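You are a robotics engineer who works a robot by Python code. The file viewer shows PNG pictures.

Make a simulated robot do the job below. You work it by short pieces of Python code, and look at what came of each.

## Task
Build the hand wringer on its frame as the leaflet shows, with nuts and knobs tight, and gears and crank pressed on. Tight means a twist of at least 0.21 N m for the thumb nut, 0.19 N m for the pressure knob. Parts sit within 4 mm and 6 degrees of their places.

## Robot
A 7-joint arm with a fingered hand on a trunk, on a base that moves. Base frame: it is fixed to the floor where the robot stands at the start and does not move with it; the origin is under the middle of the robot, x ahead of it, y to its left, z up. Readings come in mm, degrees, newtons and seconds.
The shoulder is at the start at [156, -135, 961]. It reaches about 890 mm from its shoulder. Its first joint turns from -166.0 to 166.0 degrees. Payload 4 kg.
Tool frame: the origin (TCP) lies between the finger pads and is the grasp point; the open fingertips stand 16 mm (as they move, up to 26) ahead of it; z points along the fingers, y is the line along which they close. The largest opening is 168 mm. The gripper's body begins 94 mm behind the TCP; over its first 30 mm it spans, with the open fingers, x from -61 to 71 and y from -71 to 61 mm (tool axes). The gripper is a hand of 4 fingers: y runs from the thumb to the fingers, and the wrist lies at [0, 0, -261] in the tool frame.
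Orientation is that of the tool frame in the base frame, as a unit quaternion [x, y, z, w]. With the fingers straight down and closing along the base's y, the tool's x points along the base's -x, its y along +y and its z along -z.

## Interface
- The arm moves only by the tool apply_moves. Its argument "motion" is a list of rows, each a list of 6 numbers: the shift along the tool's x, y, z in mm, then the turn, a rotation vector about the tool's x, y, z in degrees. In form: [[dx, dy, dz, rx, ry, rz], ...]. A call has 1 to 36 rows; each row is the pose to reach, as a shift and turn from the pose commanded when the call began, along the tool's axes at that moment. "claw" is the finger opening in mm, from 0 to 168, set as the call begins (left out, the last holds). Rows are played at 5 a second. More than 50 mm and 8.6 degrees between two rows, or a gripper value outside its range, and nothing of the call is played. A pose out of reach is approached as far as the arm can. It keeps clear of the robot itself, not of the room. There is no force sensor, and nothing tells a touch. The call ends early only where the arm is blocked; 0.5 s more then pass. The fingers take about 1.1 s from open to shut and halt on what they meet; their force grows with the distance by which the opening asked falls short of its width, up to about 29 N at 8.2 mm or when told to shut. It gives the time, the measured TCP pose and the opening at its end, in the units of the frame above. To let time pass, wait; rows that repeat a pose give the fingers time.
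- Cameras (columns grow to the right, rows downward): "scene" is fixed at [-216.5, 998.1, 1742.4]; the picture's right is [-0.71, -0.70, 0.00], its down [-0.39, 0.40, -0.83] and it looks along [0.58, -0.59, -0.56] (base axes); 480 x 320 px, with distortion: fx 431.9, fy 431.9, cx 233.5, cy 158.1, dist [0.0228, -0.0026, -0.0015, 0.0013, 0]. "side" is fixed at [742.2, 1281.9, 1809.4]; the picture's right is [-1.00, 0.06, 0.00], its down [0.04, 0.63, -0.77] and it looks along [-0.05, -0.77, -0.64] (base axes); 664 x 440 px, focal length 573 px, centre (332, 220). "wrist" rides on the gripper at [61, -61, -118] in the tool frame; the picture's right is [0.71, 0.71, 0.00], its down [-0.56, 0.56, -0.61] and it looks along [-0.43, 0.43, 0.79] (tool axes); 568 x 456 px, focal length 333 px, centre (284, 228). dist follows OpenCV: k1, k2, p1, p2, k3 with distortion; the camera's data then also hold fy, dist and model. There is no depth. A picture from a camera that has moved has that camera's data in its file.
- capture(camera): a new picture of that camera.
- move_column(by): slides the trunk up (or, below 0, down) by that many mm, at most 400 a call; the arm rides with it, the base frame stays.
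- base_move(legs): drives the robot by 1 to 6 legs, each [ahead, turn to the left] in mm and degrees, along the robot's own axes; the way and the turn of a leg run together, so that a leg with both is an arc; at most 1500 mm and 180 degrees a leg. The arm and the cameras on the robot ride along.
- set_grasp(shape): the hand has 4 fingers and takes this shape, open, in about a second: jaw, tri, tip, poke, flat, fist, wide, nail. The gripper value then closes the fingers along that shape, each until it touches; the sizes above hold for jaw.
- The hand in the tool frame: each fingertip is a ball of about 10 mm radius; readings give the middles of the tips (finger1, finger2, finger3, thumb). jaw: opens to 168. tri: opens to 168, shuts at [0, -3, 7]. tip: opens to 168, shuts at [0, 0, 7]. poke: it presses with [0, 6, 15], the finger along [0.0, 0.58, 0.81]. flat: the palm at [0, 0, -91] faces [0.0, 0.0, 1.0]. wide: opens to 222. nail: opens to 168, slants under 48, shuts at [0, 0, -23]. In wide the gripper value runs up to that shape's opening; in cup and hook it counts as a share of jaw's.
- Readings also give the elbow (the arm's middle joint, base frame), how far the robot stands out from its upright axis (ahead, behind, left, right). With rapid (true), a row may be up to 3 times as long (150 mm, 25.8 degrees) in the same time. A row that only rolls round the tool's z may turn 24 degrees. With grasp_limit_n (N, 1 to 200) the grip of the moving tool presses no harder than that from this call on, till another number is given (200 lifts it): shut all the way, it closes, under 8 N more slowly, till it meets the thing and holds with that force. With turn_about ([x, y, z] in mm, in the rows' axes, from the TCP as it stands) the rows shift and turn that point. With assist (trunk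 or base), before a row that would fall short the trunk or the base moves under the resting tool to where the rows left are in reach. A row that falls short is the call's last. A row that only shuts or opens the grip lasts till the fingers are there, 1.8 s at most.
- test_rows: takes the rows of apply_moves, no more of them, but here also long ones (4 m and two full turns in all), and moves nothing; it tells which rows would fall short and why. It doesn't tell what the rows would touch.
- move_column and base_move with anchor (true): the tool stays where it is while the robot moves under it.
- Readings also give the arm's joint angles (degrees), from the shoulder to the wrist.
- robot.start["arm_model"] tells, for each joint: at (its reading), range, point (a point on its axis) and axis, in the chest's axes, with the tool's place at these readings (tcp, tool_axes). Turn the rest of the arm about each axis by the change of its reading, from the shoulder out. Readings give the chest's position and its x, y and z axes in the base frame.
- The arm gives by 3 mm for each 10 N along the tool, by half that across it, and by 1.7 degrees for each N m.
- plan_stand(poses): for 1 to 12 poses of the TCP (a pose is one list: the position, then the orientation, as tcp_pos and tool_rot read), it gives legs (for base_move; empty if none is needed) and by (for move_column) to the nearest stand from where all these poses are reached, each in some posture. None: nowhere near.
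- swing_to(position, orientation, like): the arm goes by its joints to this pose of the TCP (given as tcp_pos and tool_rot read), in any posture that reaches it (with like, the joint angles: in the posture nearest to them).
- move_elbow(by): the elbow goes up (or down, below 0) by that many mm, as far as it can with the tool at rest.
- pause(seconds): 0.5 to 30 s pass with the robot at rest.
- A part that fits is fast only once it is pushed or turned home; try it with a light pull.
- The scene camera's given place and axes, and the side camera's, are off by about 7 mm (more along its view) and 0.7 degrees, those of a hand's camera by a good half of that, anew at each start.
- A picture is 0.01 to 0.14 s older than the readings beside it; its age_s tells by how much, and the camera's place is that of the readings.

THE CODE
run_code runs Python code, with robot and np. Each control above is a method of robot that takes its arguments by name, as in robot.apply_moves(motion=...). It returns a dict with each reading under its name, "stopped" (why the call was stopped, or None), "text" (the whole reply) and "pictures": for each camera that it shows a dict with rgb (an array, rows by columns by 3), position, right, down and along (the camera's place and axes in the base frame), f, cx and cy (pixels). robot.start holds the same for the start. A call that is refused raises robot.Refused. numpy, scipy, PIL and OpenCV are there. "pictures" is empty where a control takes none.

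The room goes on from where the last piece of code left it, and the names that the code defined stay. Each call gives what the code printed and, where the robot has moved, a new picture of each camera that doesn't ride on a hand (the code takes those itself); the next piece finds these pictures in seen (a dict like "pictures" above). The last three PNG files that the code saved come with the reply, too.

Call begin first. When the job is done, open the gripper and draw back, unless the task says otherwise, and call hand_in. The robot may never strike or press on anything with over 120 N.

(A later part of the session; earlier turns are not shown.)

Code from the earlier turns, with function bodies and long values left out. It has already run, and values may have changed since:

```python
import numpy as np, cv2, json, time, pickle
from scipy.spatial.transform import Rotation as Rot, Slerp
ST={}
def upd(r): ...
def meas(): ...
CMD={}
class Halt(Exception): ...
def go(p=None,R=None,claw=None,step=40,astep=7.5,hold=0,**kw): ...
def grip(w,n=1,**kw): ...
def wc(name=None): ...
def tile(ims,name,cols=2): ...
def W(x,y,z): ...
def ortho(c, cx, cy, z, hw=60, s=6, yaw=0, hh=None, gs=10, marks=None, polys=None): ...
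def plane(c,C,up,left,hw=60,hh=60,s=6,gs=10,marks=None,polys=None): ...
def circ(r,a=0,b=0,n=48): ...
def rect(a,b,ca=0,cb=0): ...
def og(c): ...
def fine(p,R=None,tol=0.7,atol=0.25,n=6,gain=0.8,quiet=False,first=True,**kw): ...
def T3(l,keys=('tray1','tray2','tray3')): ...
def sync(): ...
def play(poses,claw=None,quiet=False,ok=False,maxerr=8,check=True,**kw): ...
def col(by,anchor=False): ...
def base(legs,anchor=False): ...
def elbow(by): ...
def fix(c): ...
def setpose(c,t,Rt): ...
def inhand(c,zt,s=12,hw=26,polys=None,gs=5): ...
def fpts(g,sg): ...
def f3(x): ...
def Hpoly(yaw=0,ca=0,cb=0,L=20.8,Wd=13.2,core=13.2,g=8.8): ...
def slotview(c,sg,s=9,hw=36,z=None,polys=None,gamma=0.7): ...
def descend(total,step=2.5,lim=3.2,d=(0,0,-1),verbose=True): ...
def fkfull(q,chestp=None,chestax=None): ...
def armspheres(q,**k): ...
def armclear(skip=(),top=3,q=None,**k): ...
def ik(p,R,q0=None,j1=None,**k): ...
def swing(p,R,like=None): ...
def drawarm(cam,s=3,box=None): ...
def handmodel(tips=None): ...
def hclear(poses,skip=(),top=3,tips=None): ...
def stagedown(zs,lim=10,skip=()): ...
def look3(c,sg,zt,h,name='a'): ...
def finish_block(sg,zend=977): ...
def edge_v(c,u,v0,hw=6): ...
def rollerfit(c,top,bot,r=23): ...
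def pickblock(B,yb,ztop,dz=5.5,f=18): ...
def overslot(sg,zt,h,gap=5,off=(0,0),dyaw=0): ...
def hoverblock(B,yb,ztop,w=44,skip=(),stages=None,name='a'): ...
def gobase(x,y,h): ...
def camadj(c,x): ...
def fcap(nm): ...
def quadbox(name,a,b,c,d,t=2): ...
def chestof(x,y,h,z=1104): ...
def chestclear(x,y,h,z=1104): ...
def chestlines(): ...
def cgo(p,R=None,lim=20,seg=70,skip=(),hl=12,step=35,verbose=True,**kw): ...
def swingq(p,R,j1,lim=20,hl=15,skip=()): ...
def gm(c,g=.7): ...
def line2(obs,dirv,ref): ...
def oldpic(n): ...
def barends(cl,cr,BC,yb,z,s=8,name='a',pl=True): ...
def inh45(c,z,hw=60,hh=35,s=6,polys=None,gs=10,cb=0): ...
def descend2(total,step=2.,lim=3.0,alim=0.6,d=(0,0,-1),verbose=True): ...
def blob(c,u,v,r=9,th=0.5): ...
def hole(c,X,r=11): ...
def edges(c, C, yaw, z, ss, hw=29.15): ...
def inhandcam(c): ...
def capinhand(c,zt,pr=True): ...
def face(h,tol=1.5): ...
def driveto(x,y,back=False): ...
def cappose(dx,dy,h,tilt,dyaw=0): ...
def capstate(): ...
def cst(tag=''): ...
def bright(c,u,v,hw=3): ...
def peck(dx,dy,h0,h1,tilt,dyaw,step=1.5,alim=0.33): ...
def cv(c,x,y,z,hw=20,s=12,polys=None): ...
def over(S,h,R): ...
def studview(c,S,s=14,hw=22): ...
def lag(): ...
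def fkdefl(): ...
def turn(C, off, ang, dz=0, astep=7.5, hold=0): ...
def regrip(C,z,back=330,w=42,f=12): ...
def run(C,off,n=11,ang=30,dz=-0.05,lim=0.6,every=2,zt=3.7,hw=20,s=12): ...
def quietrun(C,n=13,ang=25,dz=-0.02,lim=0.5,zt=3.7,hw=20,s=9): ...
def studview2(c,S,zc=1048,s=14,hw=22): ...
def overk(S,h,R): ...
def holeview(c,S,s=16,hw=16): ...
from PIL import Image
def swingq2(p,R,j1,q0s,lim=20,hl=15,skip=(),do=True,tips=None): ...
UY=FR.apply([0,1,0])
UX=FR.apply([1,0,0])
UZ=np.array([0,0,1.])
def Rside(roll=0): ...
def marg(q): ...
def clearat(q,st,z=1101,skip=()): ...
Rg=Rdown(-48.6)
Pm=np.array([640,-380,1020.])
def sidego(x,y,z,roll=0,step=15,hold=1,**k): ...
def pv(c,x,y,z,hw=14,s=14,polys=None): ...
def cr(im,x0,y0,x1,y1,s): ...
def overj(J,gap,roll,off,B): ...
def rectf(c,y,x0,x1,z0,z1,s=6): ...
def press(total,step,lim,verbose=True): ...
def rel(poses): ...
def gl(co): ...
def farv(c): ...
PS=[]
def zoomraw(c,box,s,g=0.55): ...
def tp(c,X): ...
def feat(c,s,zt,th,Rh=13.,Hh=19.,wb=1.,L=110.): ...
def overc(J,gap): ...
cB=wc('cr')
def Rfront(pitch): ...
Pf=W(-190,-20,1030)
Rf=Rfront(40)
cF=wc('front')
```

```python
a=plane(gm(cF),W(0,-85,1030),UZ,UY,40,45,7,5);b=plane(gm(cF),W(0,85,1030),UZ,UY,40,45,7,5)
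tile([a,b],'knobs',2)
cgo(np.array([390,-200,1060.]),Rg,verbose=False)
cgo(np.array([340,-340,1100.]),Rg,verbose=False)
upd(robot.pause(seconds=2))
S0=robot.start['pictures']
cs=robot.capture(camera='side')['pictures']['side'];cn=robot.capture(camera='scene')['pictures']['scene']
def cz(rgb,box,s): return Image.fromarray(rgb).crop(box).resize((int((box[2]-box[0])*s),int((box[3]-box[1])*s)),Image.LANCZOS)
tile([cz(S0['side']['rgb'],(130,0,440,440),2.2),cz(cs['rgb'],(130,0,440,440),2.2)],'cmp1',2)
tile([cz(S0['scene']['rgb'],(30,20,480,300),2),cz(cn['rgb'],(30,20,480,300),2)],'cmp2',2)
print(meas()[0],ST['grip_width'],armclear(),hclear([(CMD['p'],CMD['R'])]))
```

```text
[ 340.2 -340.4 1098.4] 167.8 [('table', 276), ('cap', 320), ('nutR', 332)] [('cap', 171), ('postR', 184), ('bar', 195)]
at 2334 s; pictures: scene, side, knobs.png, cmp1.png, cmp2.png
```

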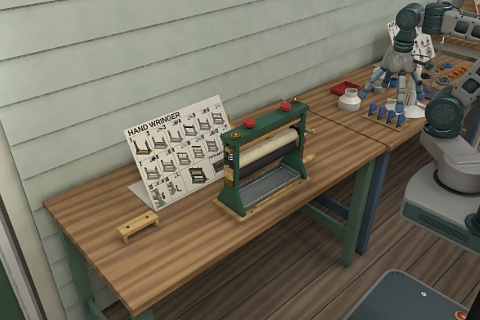

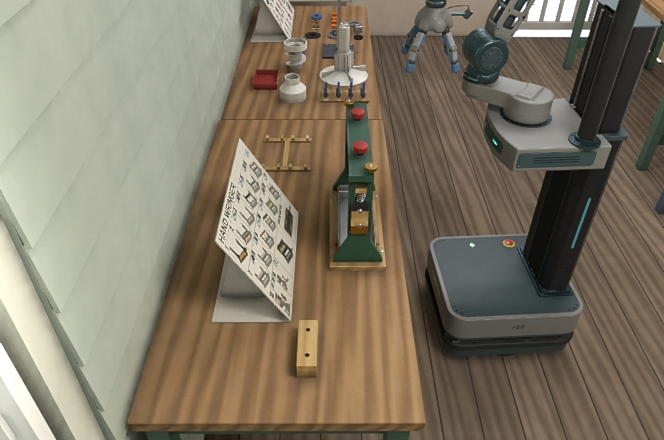

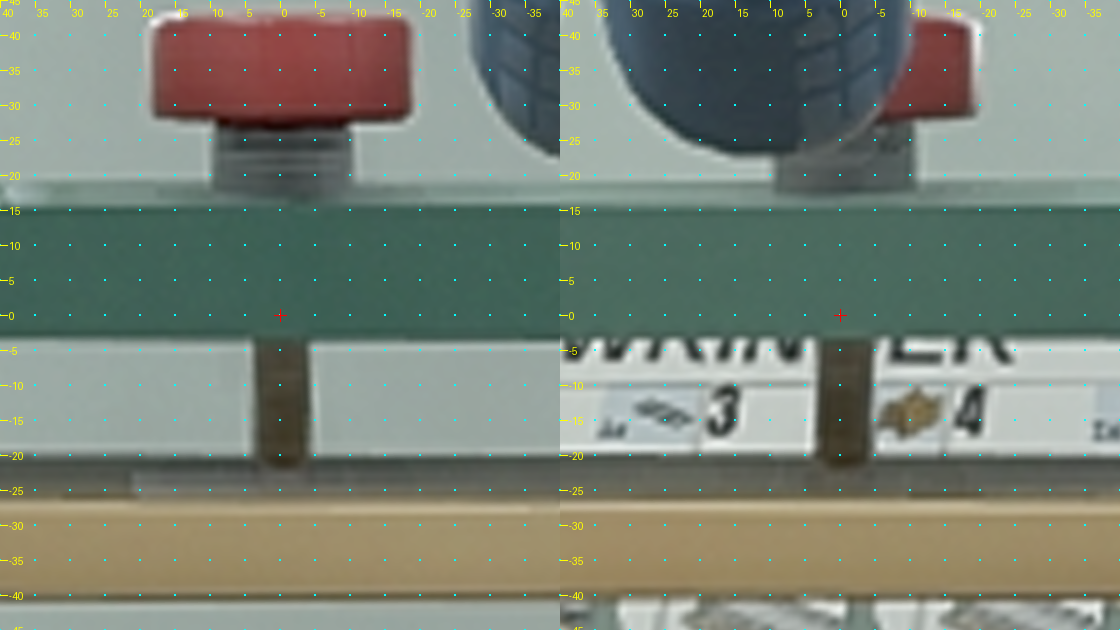

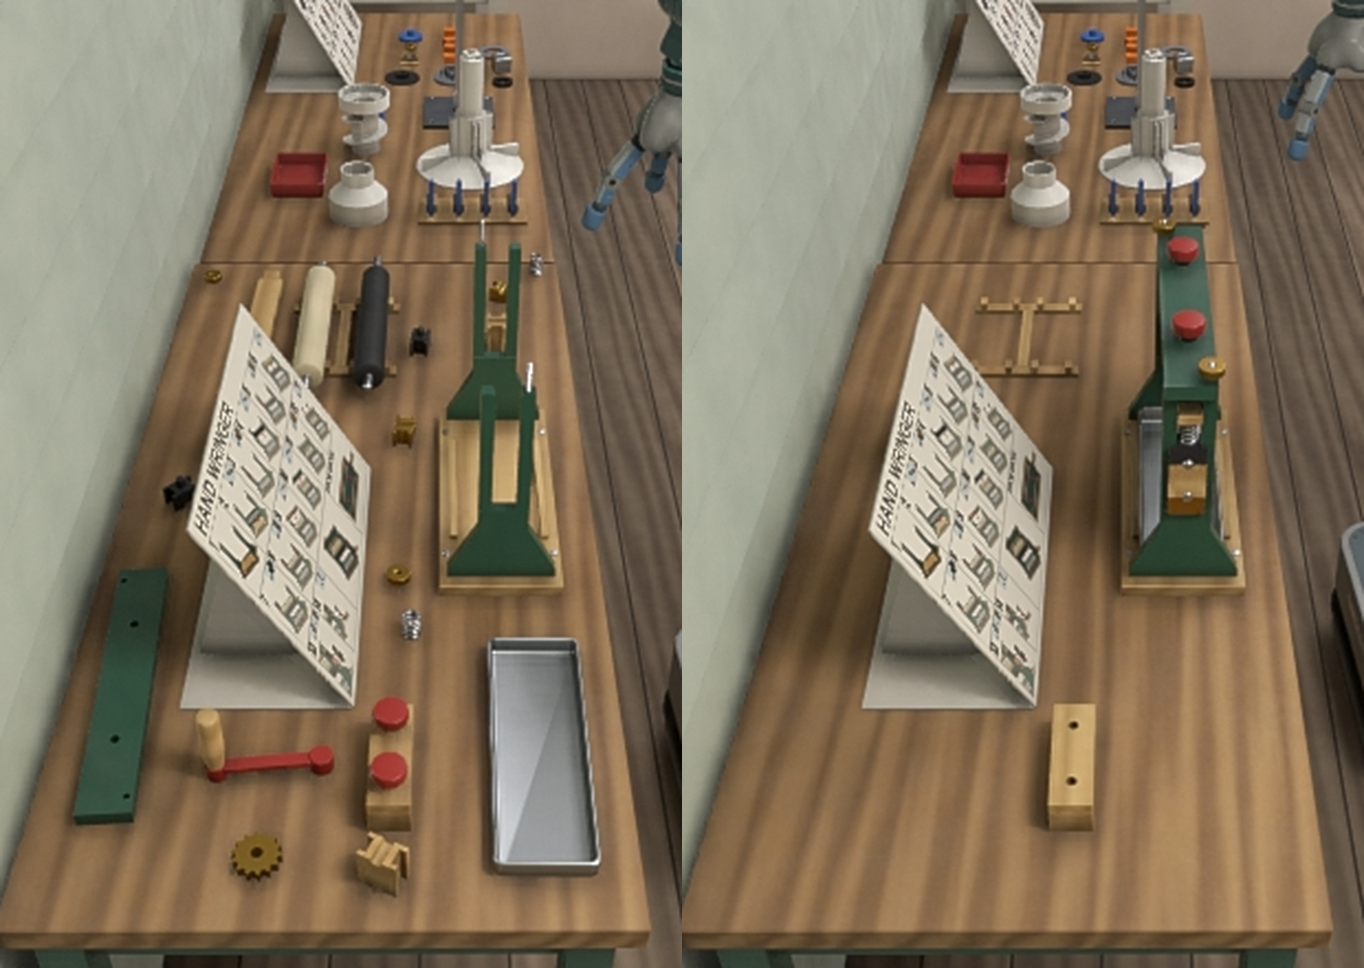

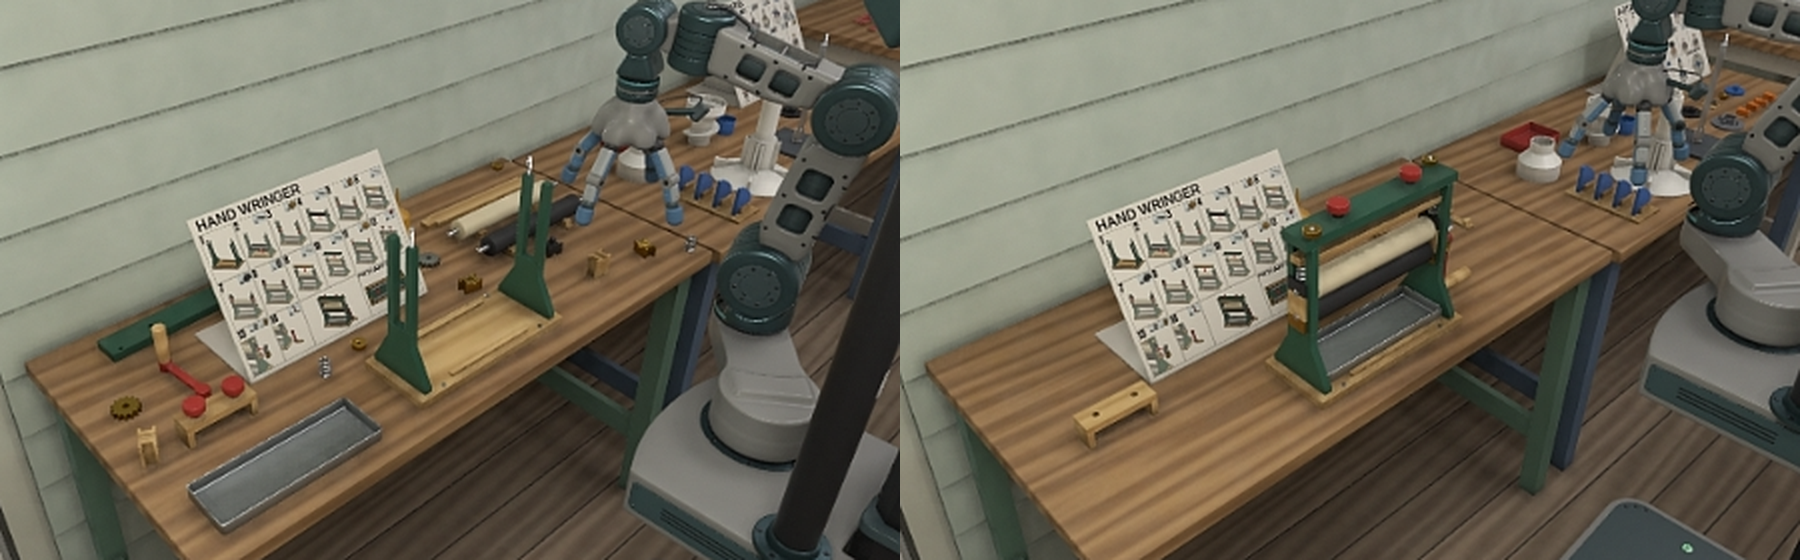

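Request:
hand_in()

```text
Handed in.
```

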